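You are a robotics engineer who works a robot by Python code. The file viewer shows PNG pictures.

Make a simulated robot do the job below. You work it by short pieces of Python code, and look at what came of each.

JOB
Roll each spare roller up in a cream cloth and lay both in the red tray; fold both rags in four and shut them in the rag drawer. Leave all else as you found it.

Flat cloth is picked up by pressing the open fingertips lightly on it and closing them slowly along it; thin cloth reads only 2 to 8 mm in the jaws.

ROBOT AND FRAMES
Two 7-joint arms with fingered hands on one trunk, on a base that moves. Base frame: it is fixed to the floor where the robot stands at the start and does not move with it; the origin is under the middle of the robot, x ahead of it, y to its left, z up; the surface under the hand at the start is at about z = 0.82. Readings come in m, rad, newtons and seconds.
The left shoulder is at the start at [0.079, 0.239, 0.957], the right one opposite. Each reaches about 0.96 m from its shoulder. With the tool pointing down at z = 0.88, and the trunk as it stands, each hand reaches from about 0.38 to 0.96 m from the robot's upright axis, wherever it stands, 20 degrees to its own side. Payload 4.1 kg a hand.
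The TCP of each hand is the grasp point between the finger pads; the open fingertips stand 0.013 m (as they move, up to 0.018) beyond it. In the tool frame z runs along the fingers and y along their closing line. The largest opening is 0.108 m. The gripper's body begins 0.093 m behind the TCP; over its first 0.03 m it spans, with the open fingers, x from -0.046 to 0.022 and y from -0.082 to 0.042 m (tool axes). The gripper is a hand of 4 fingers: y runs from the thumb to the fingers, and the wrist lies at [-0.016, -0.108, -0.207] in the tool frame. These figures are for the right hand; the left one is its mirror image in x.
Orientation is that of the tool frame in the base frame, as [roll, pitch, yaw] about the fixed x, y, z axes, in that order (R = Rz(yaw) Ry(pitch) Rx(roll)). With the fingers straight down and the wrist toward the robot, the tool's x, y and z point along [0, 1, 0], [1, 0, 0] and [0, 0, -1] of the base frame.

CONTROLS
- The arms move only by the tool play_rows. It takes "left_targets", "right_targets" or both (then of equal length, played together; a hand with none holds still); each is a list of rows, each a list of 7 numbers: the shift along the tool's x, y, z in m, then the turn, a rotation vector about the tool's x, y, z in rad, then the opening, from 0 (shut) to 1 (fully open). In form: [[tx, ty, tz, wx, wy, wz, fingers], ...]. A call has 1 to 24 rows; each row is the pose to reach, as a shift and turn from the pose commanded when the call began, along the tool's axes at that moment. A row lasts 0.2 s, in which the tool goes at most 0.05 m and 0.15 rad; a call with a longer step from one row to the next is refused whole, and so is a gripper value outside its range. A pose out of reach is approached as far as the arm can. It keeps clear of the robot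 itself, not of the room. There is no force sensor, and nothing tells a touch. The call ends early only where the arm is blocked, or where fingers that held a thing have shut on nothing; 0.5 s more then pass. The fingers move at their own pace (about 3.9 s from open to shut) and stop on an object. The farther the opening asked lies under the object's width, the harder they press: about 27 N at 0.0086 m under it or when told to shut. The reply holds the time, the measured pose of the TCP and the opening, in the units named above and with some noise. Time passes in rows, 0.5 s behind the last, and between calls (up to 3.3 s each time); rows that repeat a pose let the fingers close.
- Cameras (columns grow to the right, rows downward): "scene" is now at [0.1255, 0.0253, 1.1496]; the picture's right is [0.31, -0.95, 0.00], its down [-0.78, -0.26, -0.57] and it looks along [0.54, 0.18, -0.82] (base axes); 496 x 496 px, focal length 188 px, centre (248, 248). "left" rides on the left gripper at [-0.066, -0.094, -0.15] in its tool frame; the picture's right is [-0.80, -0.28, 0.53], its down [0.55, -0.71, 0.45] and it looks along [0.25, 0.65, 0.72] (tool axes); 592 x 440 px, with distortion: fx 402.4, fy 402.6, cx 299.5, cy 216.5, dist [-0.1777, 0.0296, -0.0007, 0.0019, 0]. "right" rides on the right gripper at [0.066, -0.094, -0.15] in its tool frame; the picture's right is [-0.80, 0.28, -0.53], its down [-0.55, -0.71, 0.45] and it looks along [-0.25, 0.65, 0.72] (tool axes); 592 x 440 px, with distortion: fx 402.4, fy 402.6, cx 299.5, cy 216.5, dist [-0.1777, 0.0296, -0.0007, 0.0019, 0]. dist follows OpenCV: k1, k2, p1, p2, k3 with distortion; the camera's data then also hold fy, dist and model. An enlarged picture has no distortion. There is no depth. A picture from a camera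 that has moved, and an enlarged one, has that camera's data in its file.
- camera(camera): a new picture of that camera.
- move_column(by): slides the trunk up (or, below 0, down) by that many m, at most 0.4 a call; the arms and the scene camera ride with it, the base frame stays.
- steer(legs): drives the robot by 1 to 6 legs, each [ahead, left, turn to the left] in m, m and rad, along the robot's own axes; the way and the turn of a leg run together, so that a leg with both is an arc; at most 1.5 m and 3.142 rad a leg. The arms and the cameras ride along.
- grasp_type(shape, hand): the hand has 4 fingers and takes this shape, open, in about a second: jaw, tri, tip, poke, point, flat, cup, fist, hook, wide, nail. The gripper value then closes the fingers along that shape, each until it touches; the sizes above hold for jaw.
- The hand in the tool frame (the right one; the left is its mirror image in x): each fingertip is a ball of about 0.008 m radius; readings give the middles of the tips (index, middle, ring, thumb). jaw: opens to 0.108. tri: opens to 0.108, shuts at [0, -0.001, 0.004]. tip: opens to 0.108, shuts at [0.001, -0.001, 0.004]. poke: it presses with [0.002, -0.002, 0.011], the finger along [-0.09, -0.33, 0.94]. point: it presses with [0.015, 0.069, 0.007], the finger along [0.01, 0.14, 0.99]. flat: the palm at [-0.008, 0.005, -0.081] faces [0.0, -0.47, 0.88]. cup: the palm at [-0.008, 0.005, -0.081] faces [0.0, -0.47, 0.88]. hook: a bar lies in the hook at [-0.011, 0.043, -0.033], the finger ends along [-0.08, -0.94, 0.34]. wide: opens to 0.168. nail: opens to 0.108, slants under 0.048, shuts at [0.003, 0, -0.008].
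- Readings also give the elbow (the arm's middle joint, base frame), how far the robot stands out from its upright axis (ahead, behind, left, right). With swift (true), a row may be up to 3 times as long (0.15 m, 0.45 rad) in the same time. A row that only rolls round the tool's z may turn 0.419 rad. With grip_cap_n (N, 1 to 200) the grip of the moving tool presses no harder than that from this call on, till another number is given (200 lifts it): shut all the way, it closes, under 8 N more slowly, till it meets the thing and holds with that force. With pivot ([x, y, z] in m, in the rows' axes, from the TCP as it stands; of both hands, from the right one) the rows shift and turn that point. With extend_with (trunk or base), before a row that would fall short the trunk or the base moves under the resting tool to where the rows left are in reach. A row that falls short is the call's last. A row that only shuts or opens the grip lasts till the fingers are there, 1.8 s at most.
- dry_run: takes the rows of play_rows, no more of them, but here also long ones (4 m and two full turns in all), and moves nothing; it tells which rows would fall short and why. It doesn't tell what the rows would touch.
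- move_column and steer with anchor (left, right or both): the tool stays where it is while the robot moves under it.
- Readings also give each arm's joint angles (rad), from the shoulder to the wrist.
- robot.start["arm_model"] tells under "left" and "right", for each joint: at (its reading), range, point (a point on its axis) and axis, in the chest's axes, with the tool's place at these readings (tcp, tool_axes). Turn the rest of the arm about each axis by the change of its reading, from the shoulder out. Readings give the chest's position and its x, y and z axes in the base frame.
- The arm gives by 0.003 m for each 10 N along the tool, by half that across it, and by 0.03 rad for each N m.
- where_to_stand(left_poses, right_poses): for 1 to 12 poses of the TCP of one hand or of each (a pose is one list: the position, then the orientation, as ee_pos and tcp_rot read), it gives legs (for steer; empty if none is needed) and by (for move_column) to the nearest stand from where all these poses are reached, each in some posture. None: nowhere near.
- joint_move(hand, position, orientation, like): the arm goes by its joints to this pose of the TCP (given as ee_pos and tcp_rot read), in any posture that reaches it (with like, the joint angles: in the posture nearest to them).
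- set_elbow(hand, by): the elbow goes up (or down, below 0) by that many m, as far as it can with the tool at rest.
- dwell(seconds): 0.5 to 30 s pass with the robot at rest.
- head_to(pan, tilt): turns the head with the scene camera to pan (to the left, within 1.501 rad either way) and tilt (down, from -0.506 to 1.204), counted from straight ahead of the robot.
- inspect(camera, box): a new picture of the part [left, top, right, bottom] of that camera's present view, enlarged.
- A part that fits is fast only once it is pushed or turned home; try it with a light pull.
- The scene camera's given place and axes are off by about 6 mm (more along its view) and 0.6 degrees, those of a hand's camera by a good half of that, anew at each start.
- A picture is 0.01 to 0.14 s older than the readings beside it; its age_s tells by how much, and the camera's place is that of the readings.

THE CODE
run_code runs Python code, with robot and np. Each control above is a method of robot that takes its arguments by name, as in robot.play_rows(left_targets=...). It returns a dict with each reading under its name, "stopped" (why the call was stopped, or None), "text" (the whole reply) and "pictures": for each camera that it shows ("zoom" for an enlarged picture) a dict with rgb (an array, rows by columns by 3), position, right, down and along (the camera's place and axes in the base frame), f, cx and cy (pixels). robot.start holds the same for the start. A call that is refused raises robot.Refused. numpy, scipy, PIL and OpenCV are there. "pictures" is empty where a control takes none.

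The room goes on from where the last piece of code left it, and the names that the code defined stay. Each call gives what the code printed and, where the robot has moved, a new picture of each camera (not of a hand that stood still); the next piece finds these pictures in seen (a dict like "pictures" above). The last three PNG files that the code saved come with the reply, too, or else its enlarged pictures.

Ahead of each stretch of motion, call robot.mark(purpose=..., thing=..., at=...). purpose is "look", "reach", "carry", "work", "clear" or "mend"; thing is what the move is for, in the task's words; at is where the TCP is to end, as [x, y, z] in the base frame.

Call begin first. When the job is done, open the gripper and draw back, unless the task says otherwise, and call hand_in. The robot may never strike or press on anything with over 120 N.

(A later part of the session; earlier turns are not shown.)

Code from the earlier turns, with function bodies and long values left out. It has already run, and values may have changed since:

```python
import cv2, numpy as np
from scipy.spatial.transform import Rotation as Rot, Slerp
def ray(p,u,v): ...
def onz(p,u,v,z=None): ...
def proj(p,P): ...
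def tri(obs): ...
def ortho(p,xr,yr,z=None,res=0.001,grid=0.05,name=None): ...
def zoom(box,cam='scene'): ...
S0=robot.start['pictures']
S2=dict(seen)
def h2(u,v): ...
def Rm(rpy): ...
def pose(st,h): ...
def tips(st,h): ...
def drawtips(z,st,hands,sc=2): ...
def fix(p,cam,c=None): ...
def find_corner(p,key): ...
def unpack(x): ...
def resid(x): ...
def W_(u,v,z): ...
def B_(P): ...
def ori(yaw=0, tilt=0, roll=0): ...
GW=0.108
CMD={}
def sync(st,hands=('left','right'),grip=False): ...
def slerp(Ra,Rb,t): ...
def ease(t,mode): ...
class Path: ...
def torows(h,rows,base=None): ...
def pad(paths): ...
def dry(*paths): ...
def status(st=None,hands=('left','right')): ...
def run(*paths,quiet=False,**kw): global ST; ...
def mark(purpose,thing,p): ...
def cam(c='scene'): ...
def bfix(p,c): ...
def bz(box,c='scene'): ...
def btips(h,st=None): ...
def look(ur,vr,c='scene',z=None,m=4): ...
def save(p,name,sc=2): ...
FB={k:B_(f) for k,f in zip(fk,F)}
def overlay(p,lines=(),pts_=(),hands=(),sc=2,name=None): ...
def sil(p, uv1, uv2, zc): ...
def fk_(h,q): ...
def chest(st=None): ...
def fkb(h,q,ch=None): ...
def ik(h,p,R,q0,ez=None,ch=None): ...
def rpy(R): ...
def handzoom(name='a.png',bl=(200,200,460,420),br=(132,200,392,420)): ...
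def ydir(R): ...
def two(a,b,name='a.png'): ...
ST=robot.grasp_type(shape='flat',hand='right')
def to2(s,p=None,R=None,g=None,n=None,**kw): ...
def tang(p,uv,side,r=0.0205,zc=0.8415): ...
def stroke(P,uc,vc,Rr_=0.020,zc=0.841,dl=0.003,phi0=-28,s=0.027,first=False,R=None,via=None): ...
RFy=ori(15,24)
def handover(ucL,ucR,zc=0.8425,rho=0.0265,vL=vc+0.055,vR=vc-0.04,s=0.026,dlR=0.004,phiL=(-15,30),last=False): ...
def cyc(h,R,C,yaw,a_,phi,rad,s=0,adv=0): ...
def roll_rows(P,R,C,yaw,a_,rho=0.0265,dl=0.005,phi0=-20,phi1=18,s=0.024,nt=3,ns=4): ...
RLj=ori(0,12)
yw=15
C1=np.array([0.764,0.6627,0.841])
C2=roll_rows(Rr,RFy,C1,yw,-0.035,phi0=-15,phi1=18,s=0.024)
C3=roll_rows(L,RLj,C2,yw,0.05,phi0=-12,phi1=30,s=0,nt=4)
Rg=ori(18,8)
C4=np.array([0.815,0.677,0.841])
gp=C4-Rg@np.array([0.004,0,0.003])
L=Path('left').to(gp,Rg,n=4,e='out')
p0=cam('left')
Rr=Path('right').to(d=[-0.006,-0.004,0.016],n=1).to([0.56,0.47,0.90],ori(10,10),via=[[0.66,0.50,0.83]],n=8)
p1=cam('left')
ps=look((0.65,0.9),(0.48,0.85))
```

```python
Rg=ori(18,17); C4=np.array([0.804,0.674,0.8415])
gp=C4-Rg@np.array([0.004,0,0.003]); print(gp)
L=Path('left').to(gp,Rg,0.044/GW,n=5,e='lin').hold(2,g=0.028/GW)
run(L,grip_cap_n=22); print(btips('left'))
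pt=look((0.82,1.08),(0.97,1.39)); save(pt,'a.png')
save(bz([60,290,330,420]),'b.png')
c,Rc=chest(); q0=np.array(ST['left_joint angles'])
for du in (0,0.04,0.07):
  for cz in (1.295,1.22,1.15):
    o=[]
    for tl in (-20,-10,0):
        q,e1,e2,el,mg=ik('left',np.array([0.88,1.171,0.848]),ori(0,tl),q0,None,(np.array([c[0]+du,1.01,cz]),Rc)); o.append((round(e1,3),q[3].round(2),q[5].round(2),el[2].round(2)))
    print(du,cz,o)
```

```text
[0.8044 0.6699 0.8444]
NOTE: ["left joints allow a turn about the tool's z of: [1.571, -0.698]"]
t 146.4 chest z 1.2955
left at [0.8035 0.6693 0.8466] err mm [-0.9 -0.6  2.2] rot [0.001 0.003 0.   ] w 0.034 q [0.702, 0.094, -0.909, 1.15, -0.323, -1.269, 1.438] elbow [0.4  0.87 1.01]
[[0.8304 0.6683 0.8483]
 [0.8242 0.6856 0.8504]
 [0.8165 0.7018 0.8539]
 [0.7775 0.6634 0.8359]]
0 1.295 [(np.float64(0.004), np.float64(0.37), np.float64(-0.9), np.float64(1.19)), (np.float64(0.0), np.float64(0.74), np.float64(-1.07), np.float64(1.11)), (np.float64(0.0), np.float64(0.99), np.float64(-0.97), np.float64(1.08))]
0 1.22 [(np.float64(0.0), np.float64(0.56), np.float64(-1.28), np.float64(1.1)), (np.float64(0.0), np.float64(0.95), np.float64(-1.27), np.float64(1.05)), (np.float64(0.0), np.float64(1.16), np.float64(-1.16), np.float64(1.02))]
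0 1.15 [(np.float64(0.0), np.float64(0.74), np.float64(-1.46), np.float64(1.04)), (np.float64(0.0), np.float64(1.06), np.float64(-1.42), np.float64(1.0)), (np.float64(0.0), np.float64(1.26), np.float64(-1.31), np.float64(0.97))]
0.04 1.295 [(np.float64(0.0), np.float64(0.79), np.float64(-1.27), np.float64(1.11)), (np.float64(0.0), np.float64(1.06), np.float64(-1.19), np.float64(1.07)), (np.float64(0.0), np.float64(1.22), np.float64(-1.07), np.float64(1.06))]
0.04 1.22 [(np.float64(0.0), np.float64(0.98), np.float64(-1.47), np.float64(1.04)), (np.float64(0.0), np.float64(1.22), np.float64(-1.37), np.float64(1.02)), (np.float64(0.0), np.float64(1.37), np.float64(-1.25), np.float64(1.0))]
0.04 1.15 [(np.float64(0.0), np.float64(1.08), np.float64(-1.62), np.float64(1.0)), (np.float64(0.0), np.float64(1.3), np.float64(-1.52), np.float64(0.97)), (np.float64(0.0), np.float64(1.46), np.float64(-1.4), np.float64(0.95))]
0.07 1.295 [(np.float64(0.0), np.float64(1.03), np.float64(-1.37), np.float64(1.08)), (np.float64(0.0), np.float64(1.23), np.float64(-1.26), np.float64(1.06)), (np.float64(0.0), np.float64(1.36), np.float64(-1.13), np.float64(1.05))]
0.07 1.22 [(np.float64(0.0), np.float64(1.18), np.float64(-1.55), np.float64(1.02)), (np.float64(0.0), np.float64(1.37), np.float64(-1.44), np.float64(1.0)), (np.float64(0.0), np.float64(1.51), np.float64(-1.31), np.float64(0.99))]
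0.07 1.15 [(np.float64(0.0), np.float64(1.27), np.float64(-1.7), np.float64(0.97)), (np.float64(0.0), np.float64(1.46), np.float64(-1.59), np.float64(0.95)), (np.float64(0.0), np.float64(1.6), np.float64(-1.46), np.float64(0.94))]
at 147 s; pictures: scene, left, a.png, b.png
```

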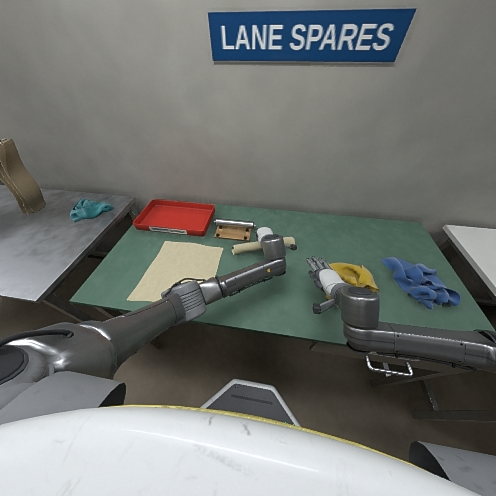

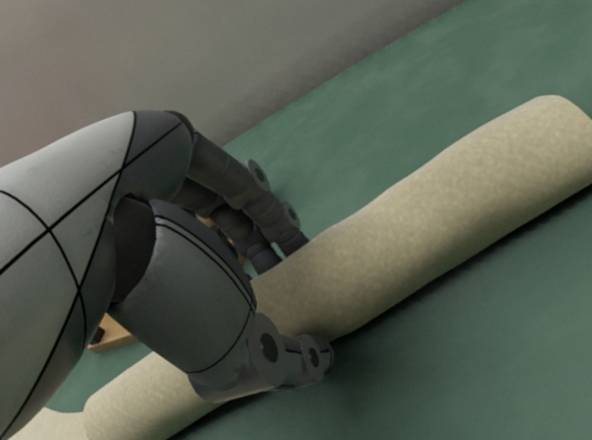

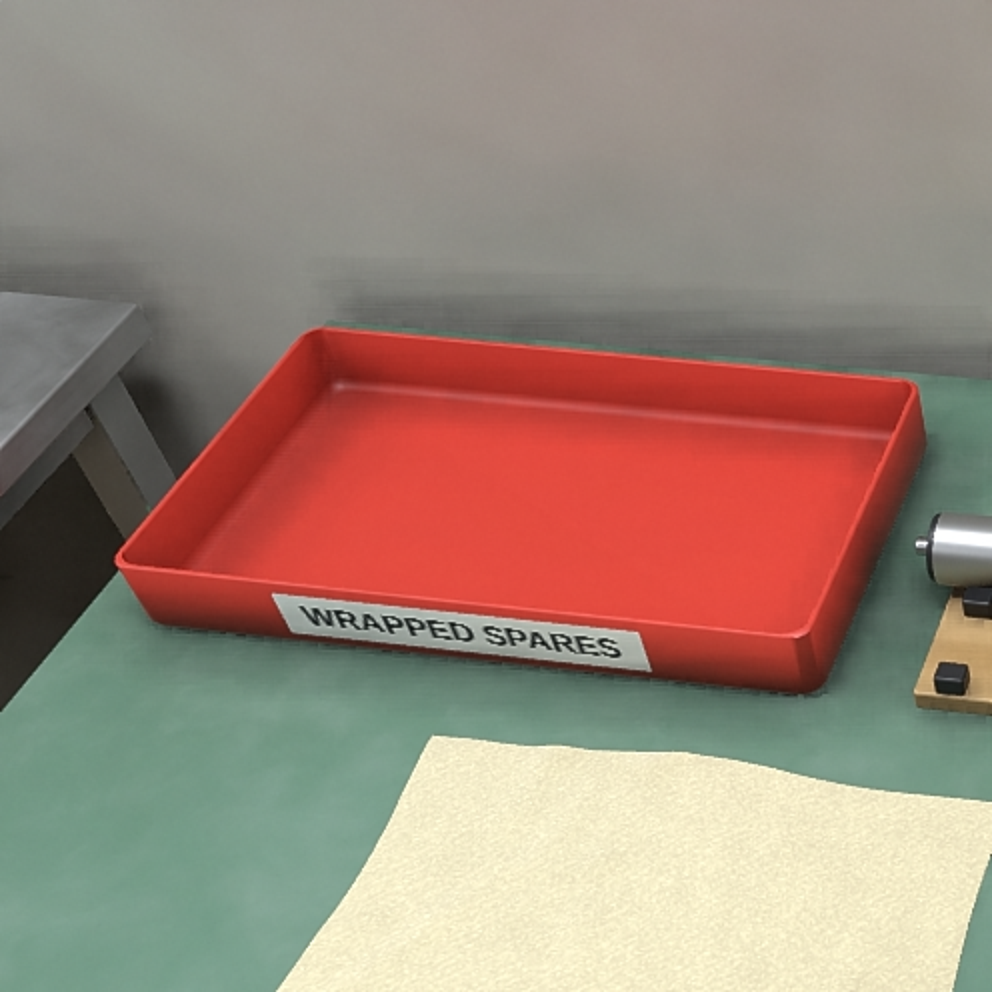

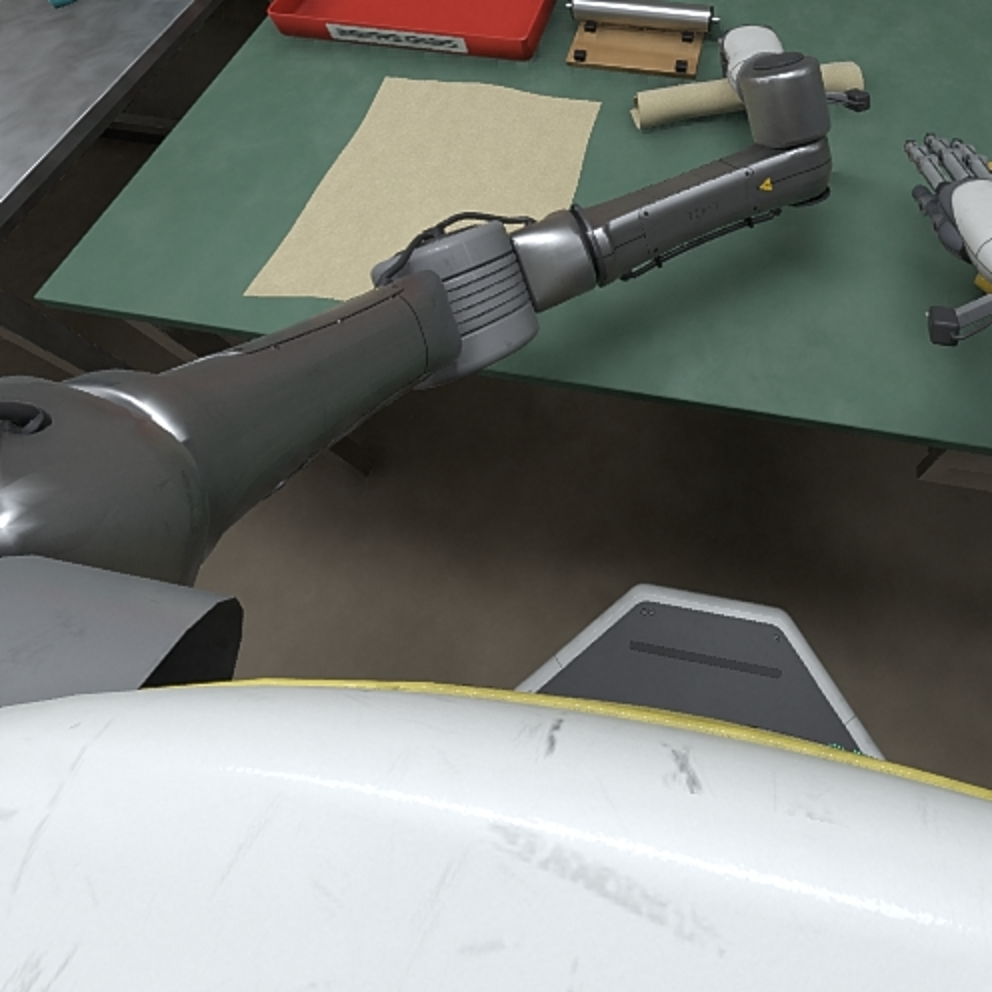

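```python
pb=bz([60,290,330,420])
print('foot',onz(pb,*h2(370,473),0))
s0=bfix(S0['scene'],'scene'); 
for uv in [(101,247),(77,241),(297,327),(331,366),(341,362)]: print('S0 foot',uv,onz(s0,*uv,0))
# nose: same corner seen at two trunk heights, base-relative
s2=bfix(S2['scene'],'scene'); sn=cam()
print('nose',tri([(s2,234,377),(pb,*h2(638,585))]),tri([(s2,275,382),(pb,*h2(783,608))]))
for z in (0.2,0.25,0.3): print(z,onz(pb,*h2(638,585),z))
# tray
print('bottom front',onz(pt,*h2(160,625)),onz(pt,*h2(805,693)))
for z in (0.856,0.861,0.866): print(z,[onz(pt,*h2(*q),z)[:2] for q in [(114,567),(806,640),(921,380),(313,326)]])
print('floor far',onz(pt,*h2(600,405),0.824))
```

```text
foot [0.4471 1.3385 0.    ]
S0 foot (101, 247) [0.4638 1.3554 0.    ]
S0 foot (77, 241) [0.4379 1.5705 0.    ]
S0 foot (297, 327) [ 0.4567 -0.1427  0.    ]
S0 foot (331, 366) [ 0.3346 -0.3521  0.    ]
S0 foot (341, 362) [ 0.3725 -0.3985  0.    ]
nose (array([0.2817, 0.7226, 0.6475]), [0.0032555030528947427, 0.003255503052894892]) (array([0.2993, 0.5686, 0.5347]), [0.0018757190025653282, 0.0018757190025653603])
0.2 [0.3279 0.7621 0.2   ]
0.25 [0.3229 0.758  0.25  ]
0.3 [0.3179 0.7539 0.3   ]
bottom front [0.8308 1.3483 0.821 ] [0.8329 0.9875 0.821 ]
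0.856 [array([0.8363, 1.3608]), array([0.837 , 0.9816]), array([1.06  , 0.9827]), array([1.0583, 1.3627])]
0.861 [array([0.8313, 1.3554]), array([0.832 , 0.9791]), array([1.0533, 0.9801]), array([1.0517, 1.3573])]
0.866 [array([0.8264, 1.3499]), array([0.8271, 0.9766]), array([1.0466, 0.9776]), array([1.045 , 1.3518])]
floor far [1.049 1.185 0.824]
at 151 s; pictures: 216_zoom.png
```

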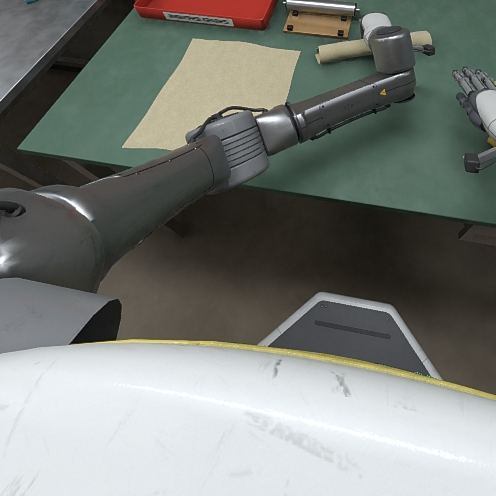

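```python
mark('carry','first roll',[0.878,1.165,0.85])
L=Path('left').to(d=[-0.003,0,0.03],n=3,e='in').to([0.84,0.76,0.965],ori(0,0),via=[[0.80,0.68,0.95]],n=8,e='out')
run(L); print(btips('left'))
save(cam('left'),'a.png'); save(look((0.75,0.95),(0.58,0.95),z=0.92),'b.png'); save(cam('right'),'c.png')
```

```text
NOTE: ["left joints allow a turn about the tool's z of: [1.571, -1.571]"]
t 153.6 chest z 1.2953
left at [0.8398 0.7596 0.9665] err mm [-0.2 -0.4  1.5] rot [ 0.005 -0.004 -0.002] w 0.033 q [0.864, 0.365, -0.686, 1.417, 0.356, -1.381, 0.824] elbow [0.45 0.96 1.08]
[[0.8637 0.7509 0.9624]
 [0.8648 0.7687 0.9615]
 [0.8642 0.7875 0.9669]
 [0.8113 0.7621 0.9639]]
at 155 s; pictures: scene, left, a.png, b.png, c.png
```

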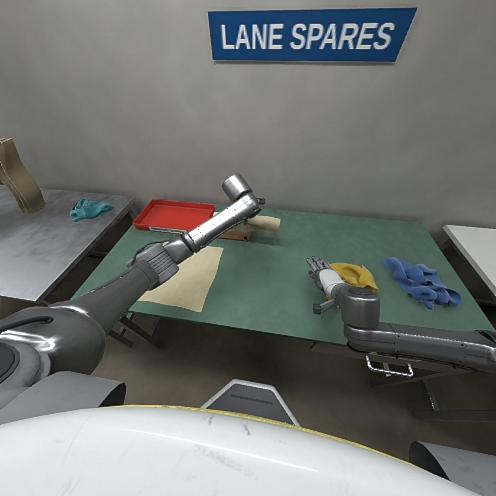

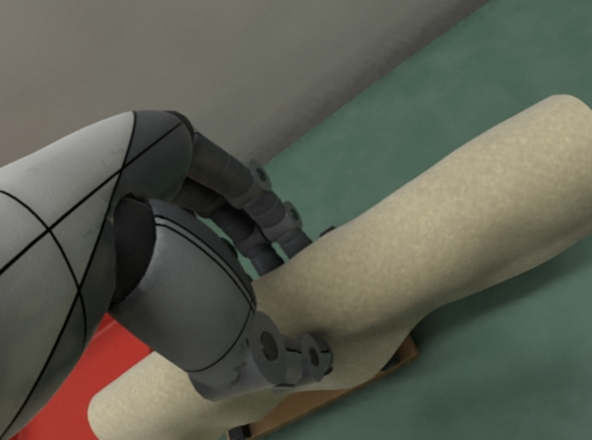

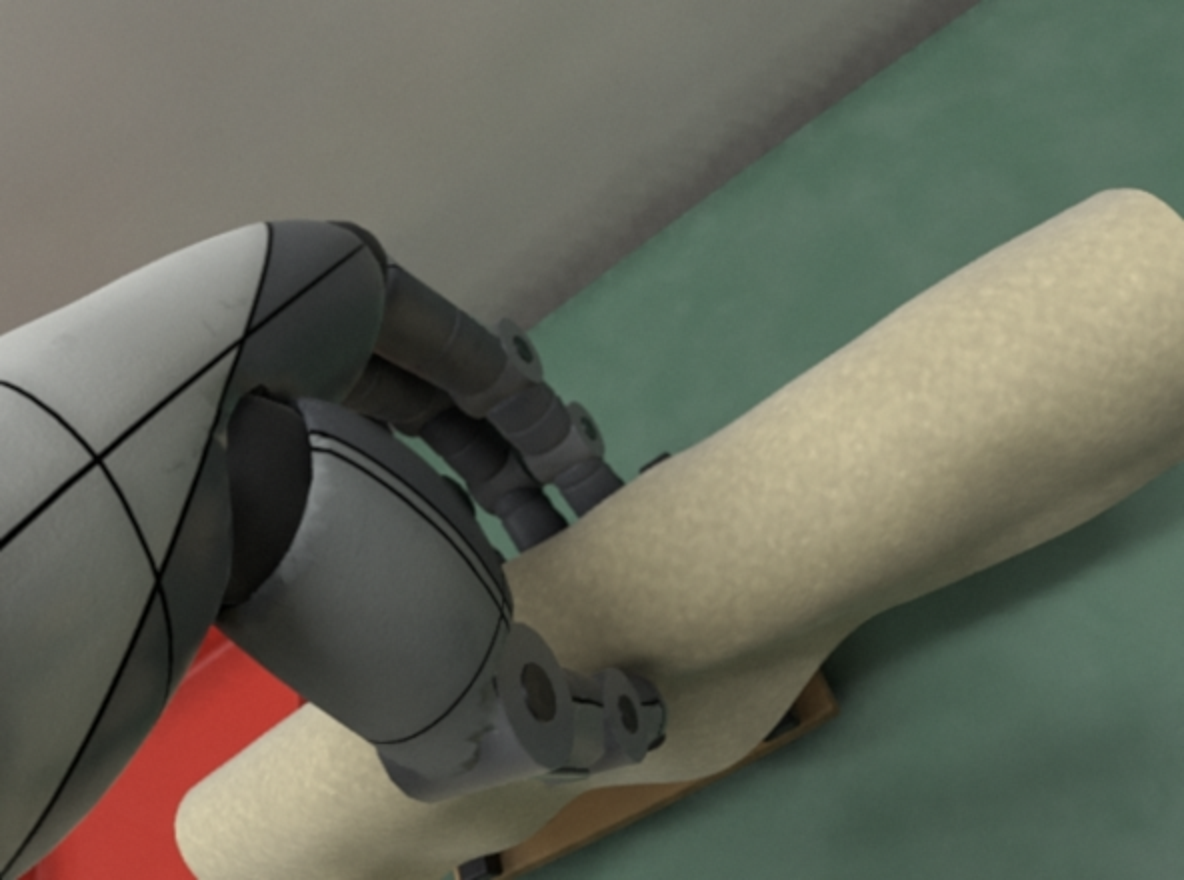

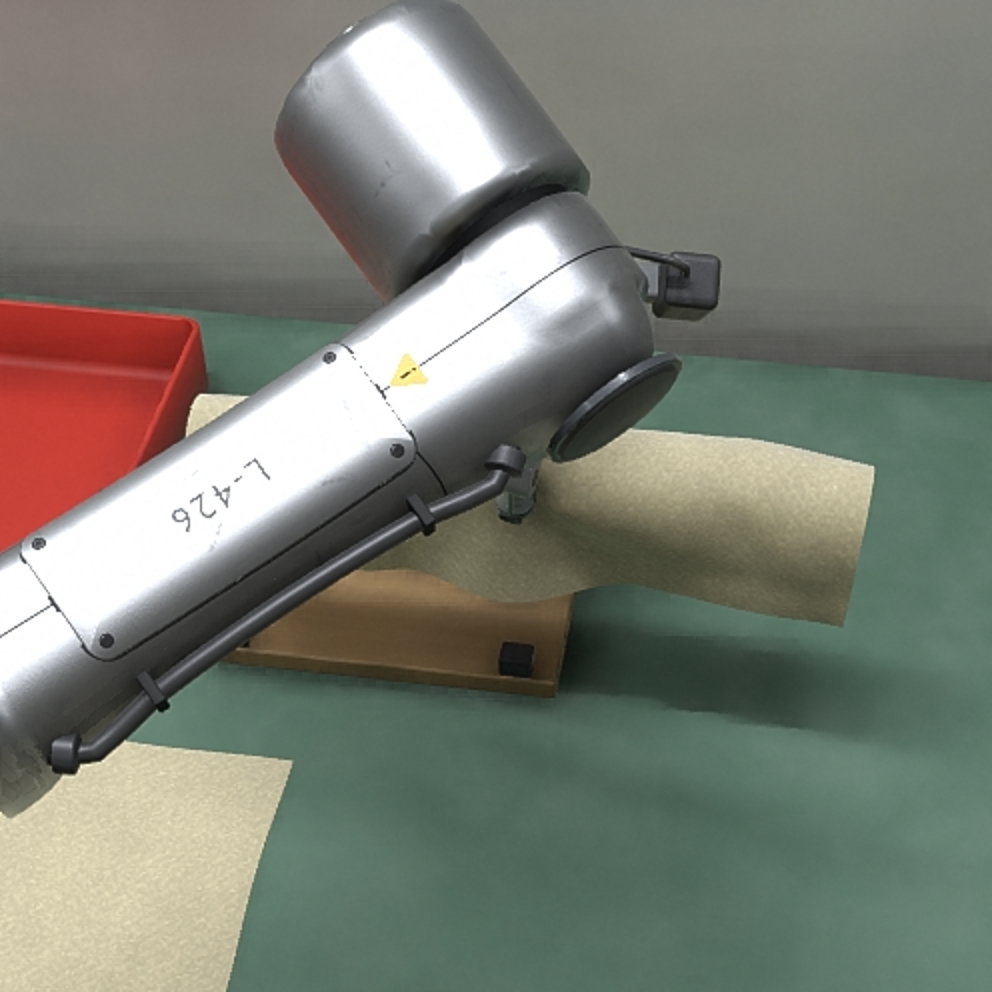

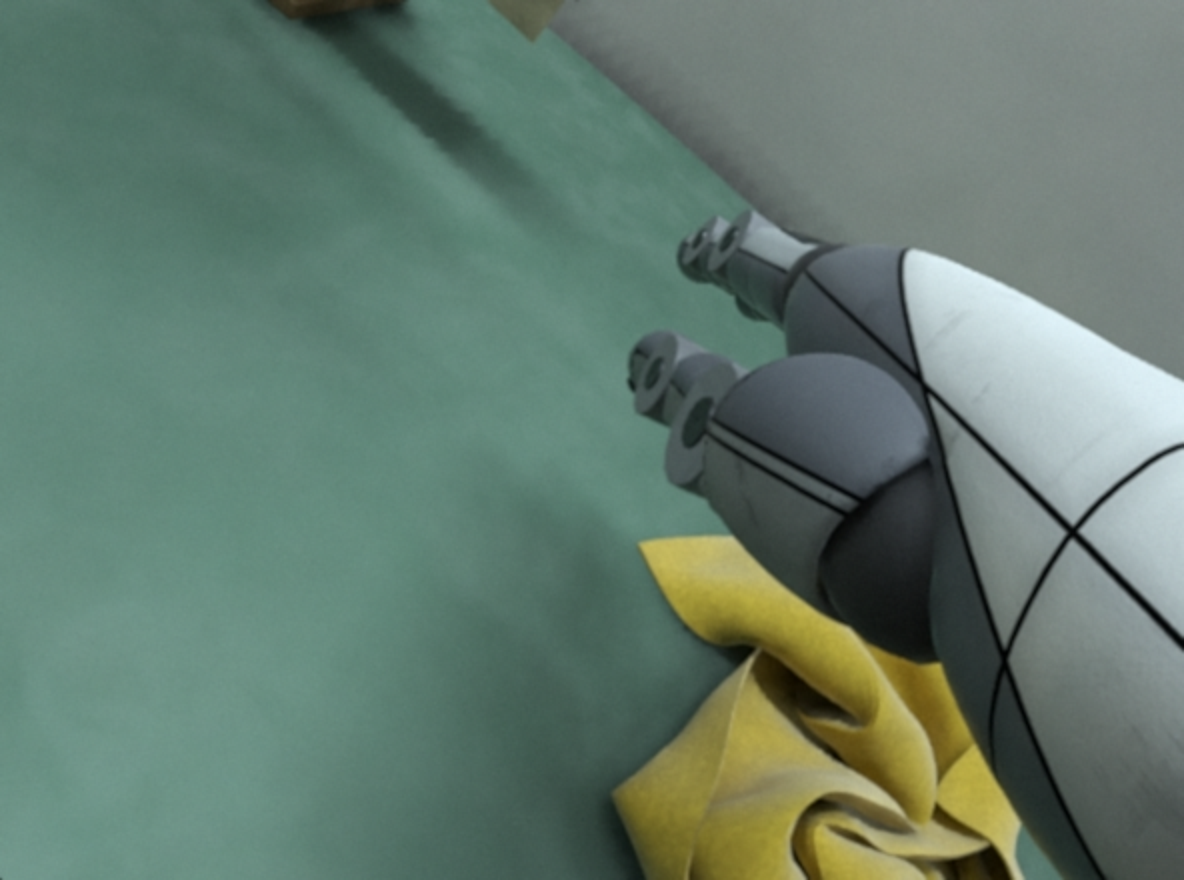

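```python
pa=look((0.75,0.95),(0.58,0.95),z=0.92); pr=cam('right')
print(tri([(pa,*h2(845,626)),(pr,*h2(533,41))]))
def drive(legs):
    global ST
    b0=np.array(ST['robot x, y, heading']); m0={h:pose(ST,h) for h in CMD}
    ST=robot.steer(legs=legs); print(ST['stopped'],ST['t'],B_([*ST['robot x, y, heading'][:2],0]),ST['robot x, y, heading'][2],B_(ST['chest position']))
    b1=np.array(ST['robot x, y, heading']); dR=Rot.from_rotvec([0,0,b1[2]-b0[2]]).as_matrix()
    for h in CMD:
        p,R,g=CMD[h]; CMD[h]=(B_([b1[0],b1[1],0])+dR@(p-B_([b0[0],b0[1],0])),dR@R,g)
    status()
drive([[0.042,0.365,0.0]])
save(cam('left'),'a.png')
```

```text
(array([0.817 , 0.6195, 0.9051]), [0.0007618597347447928, 0.0007618597347446595])
None 172.3 [0.1031 1.0208 0.    ] -0.076 [0.1106 1.0177 1.2953]
left at [0.8857 1.1207 0.9663] err mm [-6.4  4.9  1.3] rot [ 0.005 -0.006  0.009] w 0.033 q [0.862, 0.365, -0.688, 1.417, 0.354, -1.381, 0.824] elbow [0.5  1.32 1.08]
right at [0.6025 0.8348 0.9001] err mm [-3.6  3.   0.1] rot [ 0.003 -0.002  0.01 ] w 0.0 q [0.639, 1.059, -1.44, 2.311, -0.11, -1.206, 1.587] elbow [0.36 0.48 1.14]
at 172 s; pictures: scene, right, left, a.png
```

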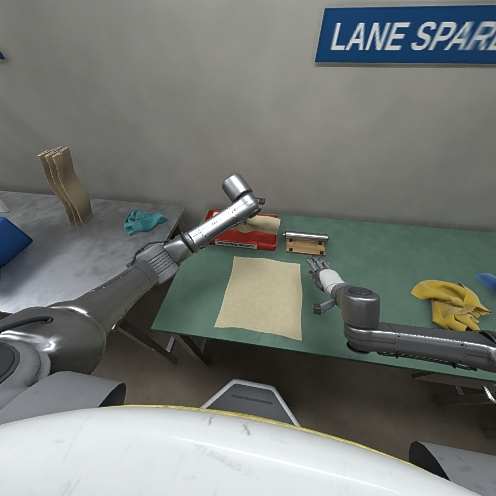

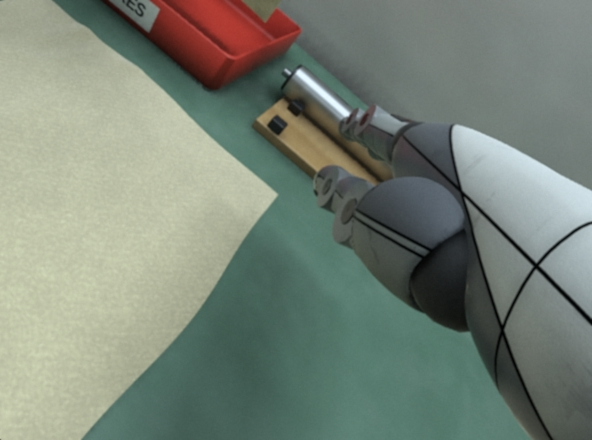

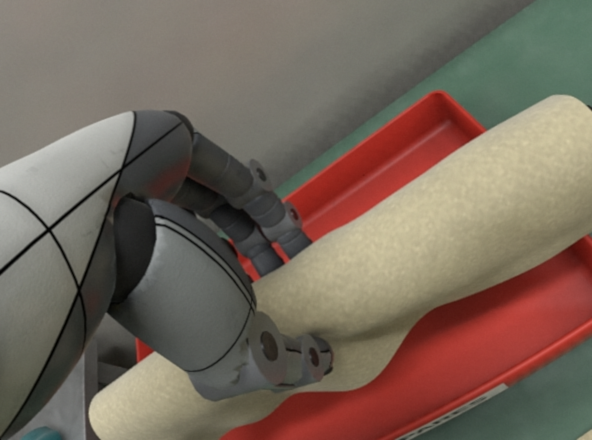

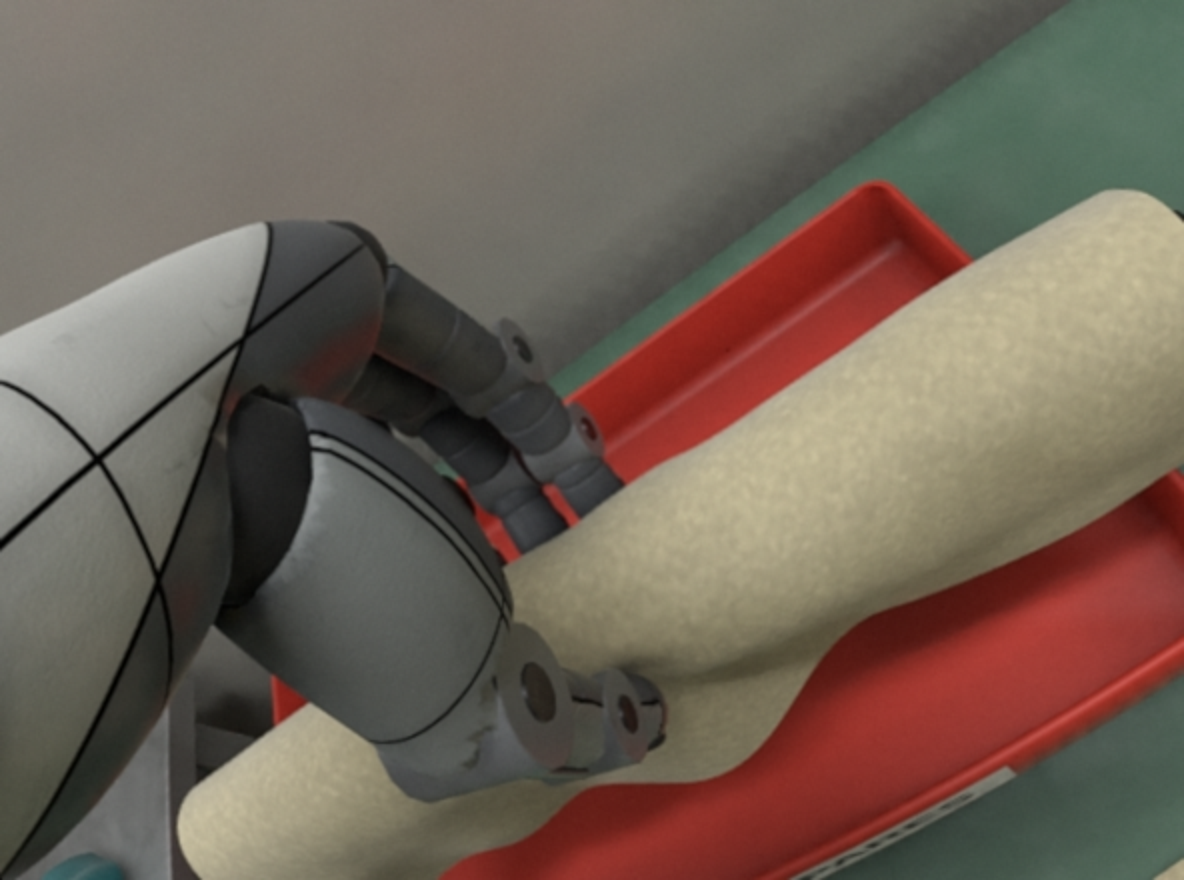

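```python
def resync():
    sync(ST)
    for h in CMD: CMD[h]=(CMD[h][0]-[0,0,0.0007],CMD[h][1],CMD[h][2])
resync()
ps=look((0.43,1.06),(0.72,1.38)); ortho(ps,(0.4,1.1),(0.7,1.42),res=0.0008,name='b.png')
pl=cam('left'); print(onz(pl,*h2(877,179),0.861),onz(pl,*h2(900,828),0.861),onz(pl,*h2(1150,657),0.861))
L=Path('left').to([0.955,1.158,0.889],ori(0,3),via=[[0.95,1.155,0.95]],n=6).to([0.889,1.158,0.8535],ori(0,-16),via=[[0.92,1.158,0.878]],n=10,e='out')
dry(L)
```

```text
[1.0484 0.9789 0.861 ] [0.8262 1.1015 0.861 ] [0.8327 1.0161 0.861 ]
16 rows; every row is in reach
left fingertips at the last pose, as now bent (base frame): [[0.979, 1.091, 0.844], [0.98, 1.109, 0.844], [0.981, 1.128, 0.848], [0.929, 1.105, 0.86]]
at 172 s; pictures: scene, b.png
```

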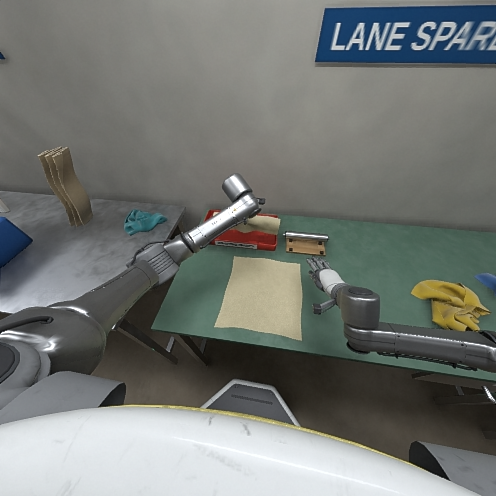

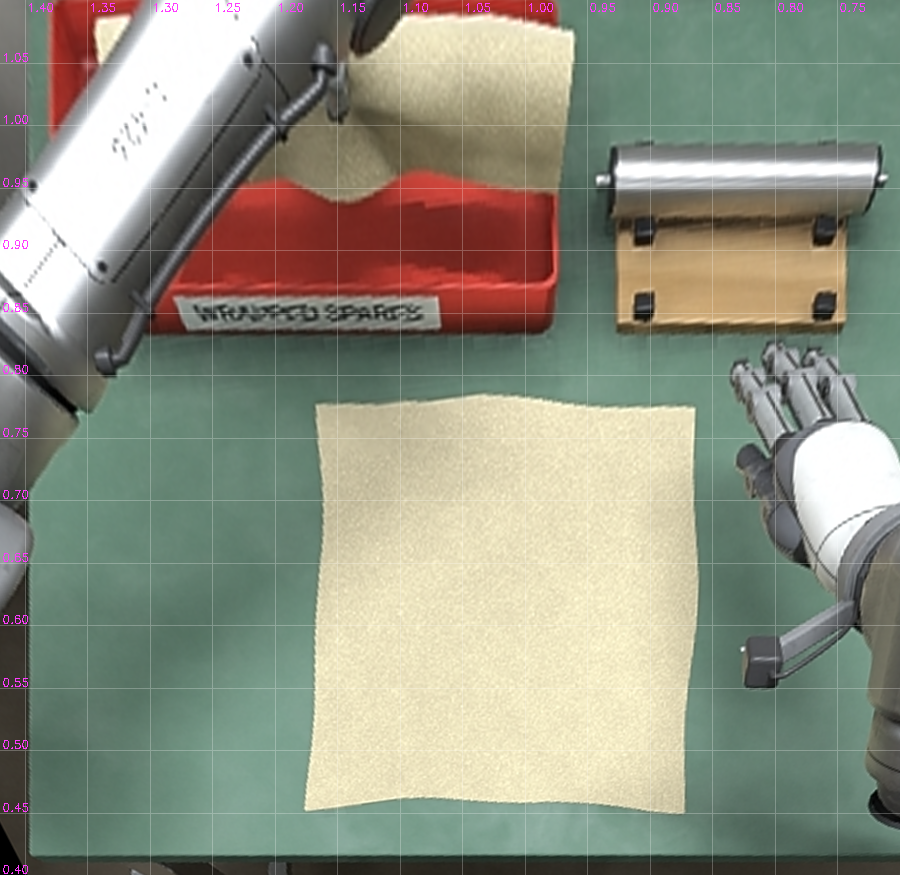

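```python
run(L); print(btips('left'))
save(cam('left'),'a.png'); save(look((0.82,1.0),(0.97,1.39)),'b.png')
```

```text
NOTE: ["left joints allow a turn about the tool's z of: [0.698, -0.698]"]
t 176.3 chest z 1.2953
left at [0.8893 1.1581 0.8544] err mm [0.3 0.1 0.9] rot [-0.     0.     0.001] w 0.033 q [0.923, 0.284, -0.681, 0.956, 0.565, -1.267, 0.628] elbow [0.52 1.29 1.1 ]
[[0.9111 1.1494 0.8439]
 [0.9116 1.1677 0.8417]
 [0.912  1.1861 0.848 ]
 [0.8612 1.1604 0.8599]]
at 177 s; pictures: scene, left, a.png, b.png
```

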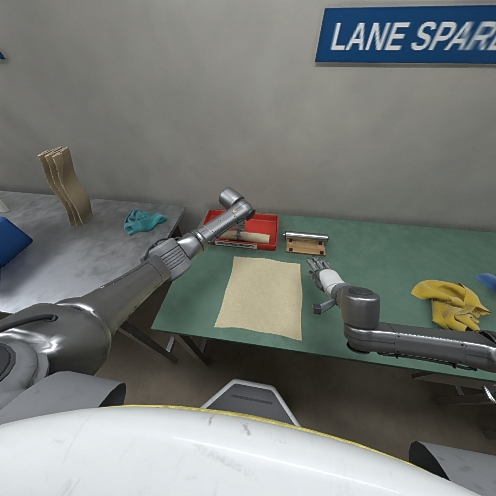

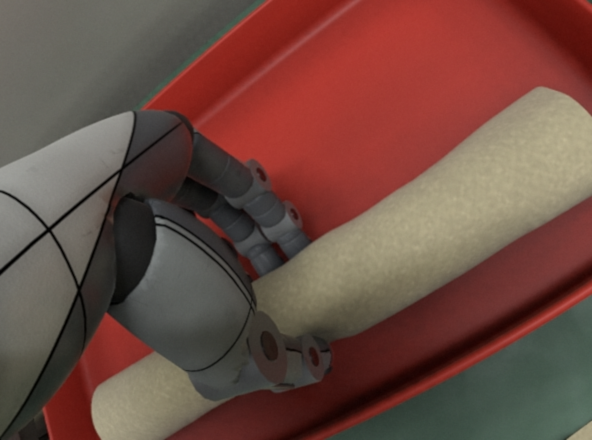

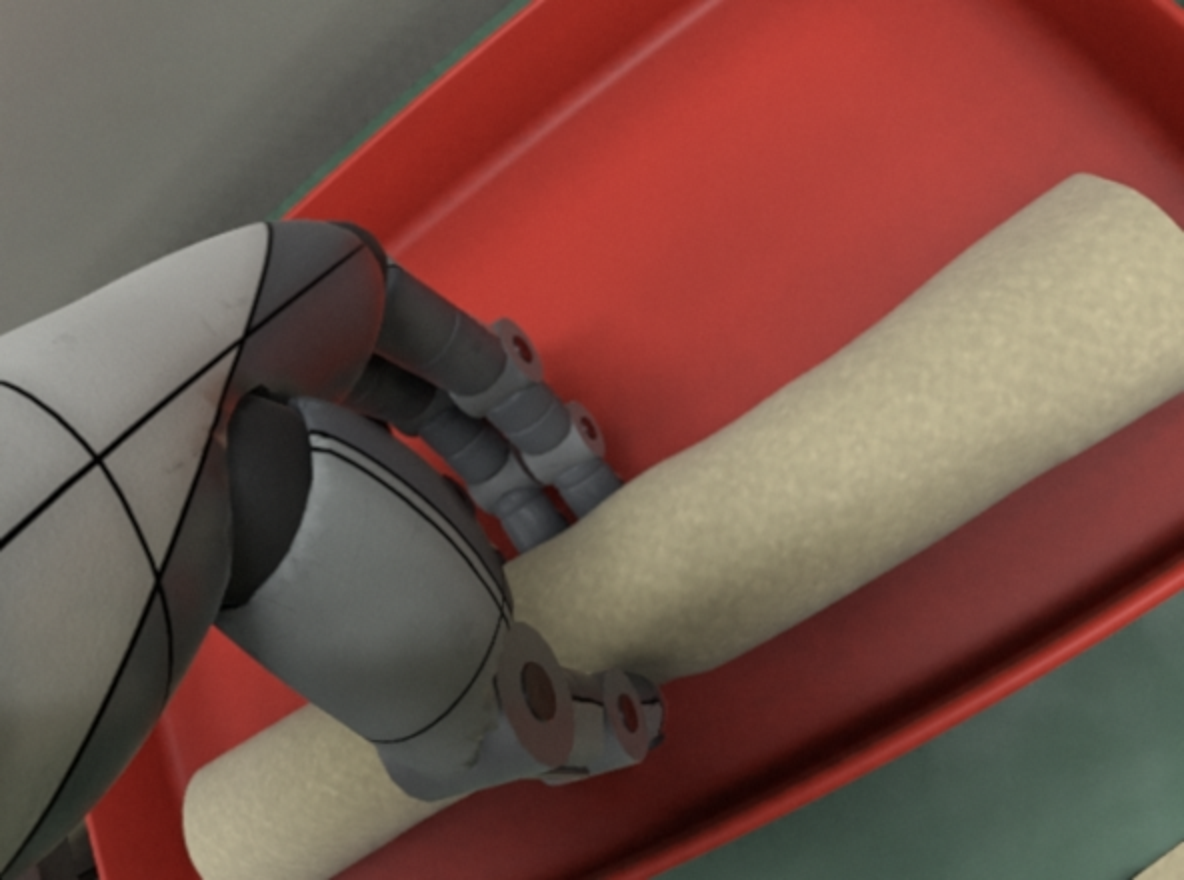

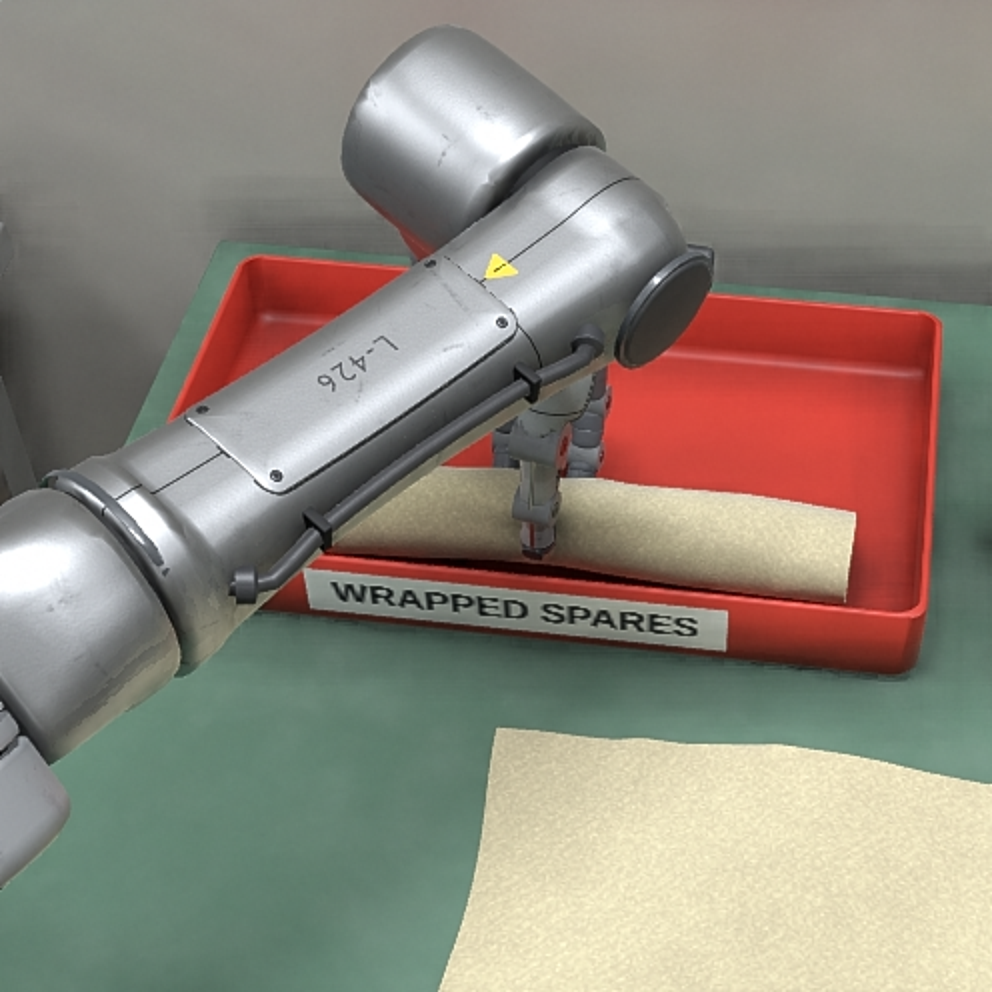

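```python
L=Path('left').to([0.880,1.158,0.8478],ori(0,-18),n=3,e='out')
run(L); print(btips('left'))
mark('clear','first roll',[0.80,1.17,0.96])
L=Path('left').to(d=[0.005,0,0],g=0.046/GW,n=5,e='lin').to(d=[0.004,0,0.04],g=0.052/GW,n=3,e='in').to([0.80,1.19,0.955],ori(-10,0),via=[[0.885,1.16,0.95]],n=5,e='out')
run(L)
save(look((0.82,1.0),(0.97,1.39)),'b.png'); save(cam('left'),'a.png')
```

```text
NOTE: ["left joints allow a turn about the tool's z of: [0.698, -0.698]"]
t 181.7 chest z 1.2954
left at [0.8814 1.1576 0.8527] err mm [ 1.4 -0.4  4.9] rot [-0.002 -0.006  0.   ] w 0.0337 q [0.923, 0.283, -0.677, 0.956, 0.581, -1.293, 0.62] elbow [0.52 1.29 1.09]
[[0.9029 1.1489 0.8416]
 [0.903  1.1663 0.8416]
 [0.9032 1.1861 0.8457]
 [0.8535 1.16   0.859 ]]
NOTE: ["left joints allow a turn about the tool's z of: [3.491, -1.92]"]
t 185.8 chest z 1.2953
left at [0.7995 1.1901 0.9558] err mm [-0.5  0.1  0.8] rot [-0. -0. -0.] w 0.051 q [0.623, 0.546, -0.595, 1.805, 0.442, -1.419, 0.67] elbow [0.43 1.41 1.04]
at 186 s; pictures: scene, left, b.png, a.png
```

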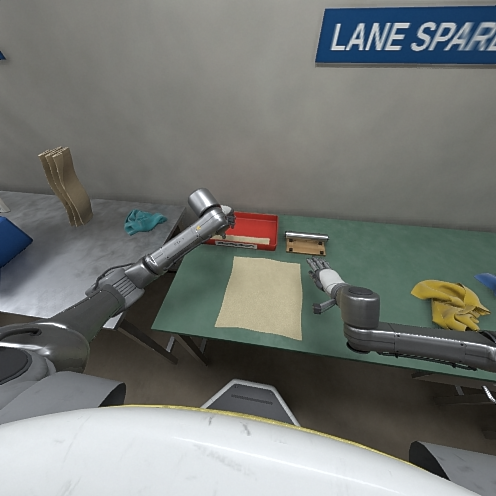

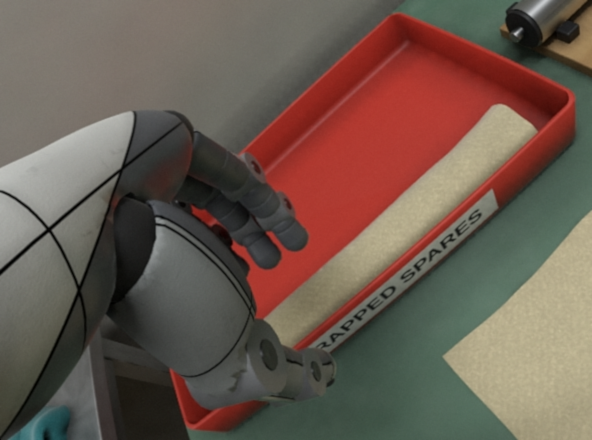

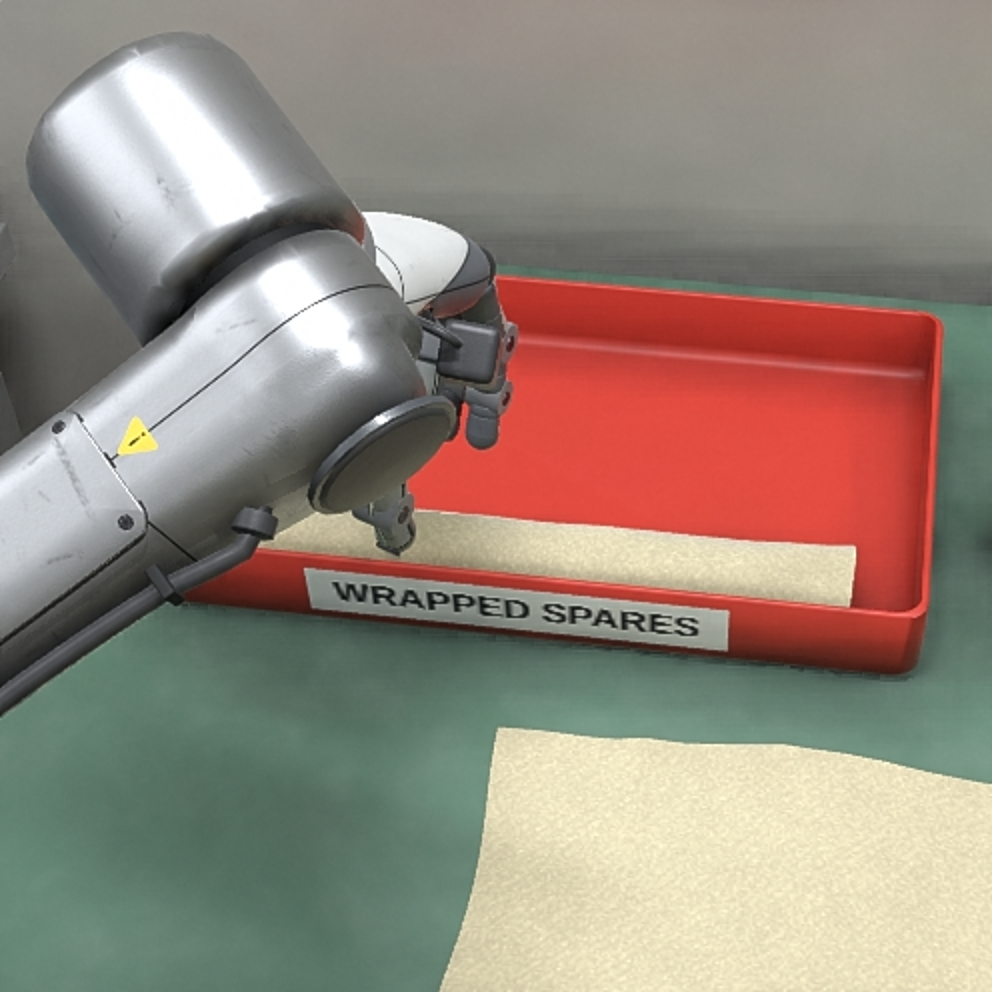

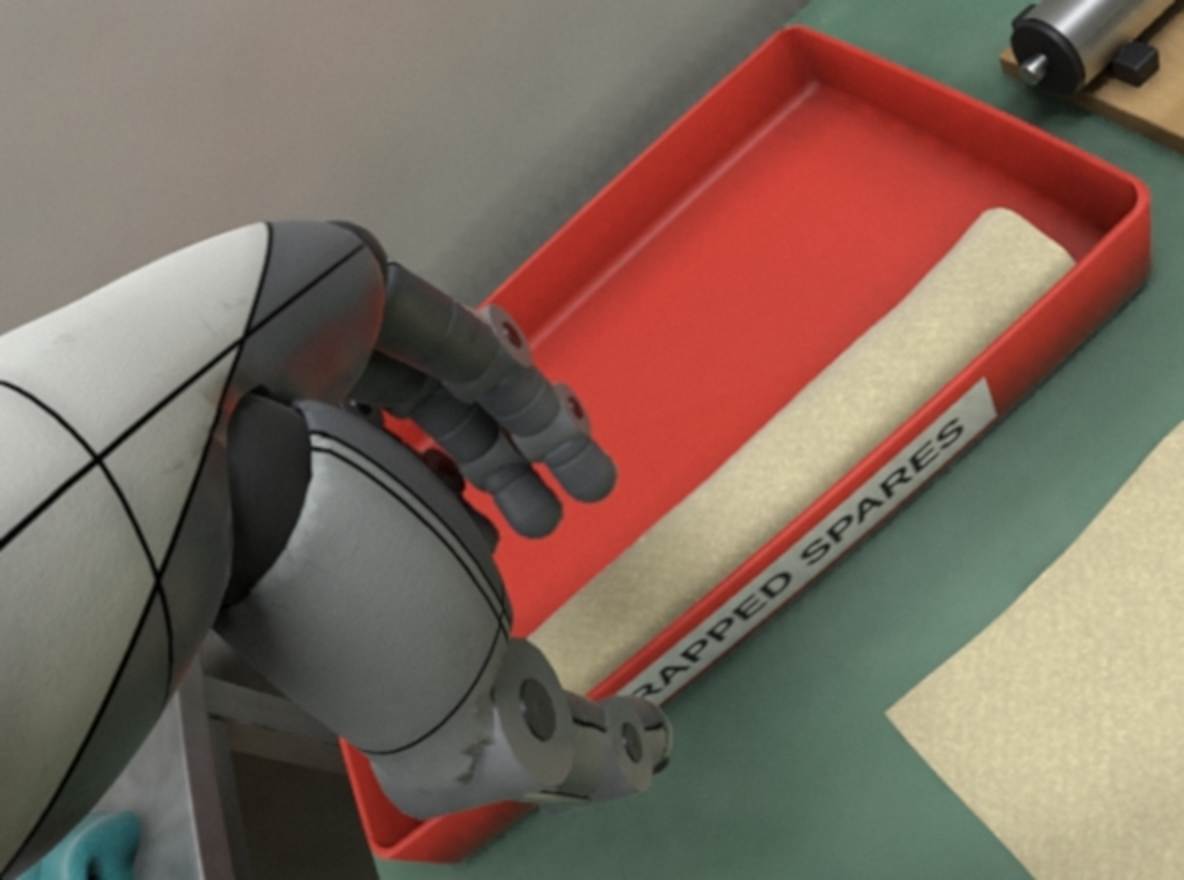

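```python
rc2=(FB['r2L']+FB['r2R'])/2; print(rc2)
mark('reach','second spare roller',rc2)
ST=robot.grasp_type(shape='jaw',hand='right'); CMD['right']=(*CMD['right'][:2],1.0)
Rg=ori(0.5,14); gp=np.array([rc2[0],rc2[1],0.8525])-Rg@np.array([-0.004,0,0.004])
Rr=Path('right').to(gp+[-0.006,0,0.04],Rg,0.056/GW,via=[[0.80,0.84,0.97]],n=13)
L=Path('left').to([0.56,1.27,0.93],ori(-12,2),0.046/GW,n=10)
dry(L,Rr); run(L,Rr); print(btips('right'))
overlay(cam('right'),[(FB['r2L'],FB['r2R'])],[FB[k] for k in FB],['right'],name='a.png')
```

```text
[0.9207 0.8372 0.8533]
13 rows; every row is in reach
left fingertips at the last pose, as now bent (base frame): [[0.666, 1.216, 0.927], [0.672, 1.234, 0.928], [0.676, 1.251, 0.932], [0.604, 1.245, 0.927]]
right fingertips at the last pose, as now bent (base frame): [[1.025, 0.789, 0.91], [1.027, 0.77, 0.909], [1.027, 0.752, 0.916], [0.91, 0.779, 0.88]]
NOTE: ["left joints allow a turn about the tool's z of: [4.538, -0.873]", "right joints allow a turn about the tool's z of: [1.745, -1.571]"]
t 190.4 chest z 1.2954
left at [0.5597 1.2708 0.9307] err mm [-0.3  0.8  0.7] rot [ 0.     0.    -0.003] w 0.0462 q [-0.002, 0.808, -0.504, 2.485, 0.274, -1.4, 0.724] elbow [0.21 1.52 1.02]
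right at [0.9138 0.8417 0.8969] err mm [0.1 0.5 0.5] rot [ 0.004 -0.     0.004] w 0.0558 q [0.979, 0.67, -1.328, 1.349, 0.26, -0.812, 1.421] elbow [0.5  0.61 1.15]
[[0.9492 0.85   0.9003]
 [0.95   0.8321 0.9021]
 [0.949  0.8157 0.9057]
 [0.8795 0.8385 0.8858]]
at 190 s; pictures: scene, right, left, a.png
```

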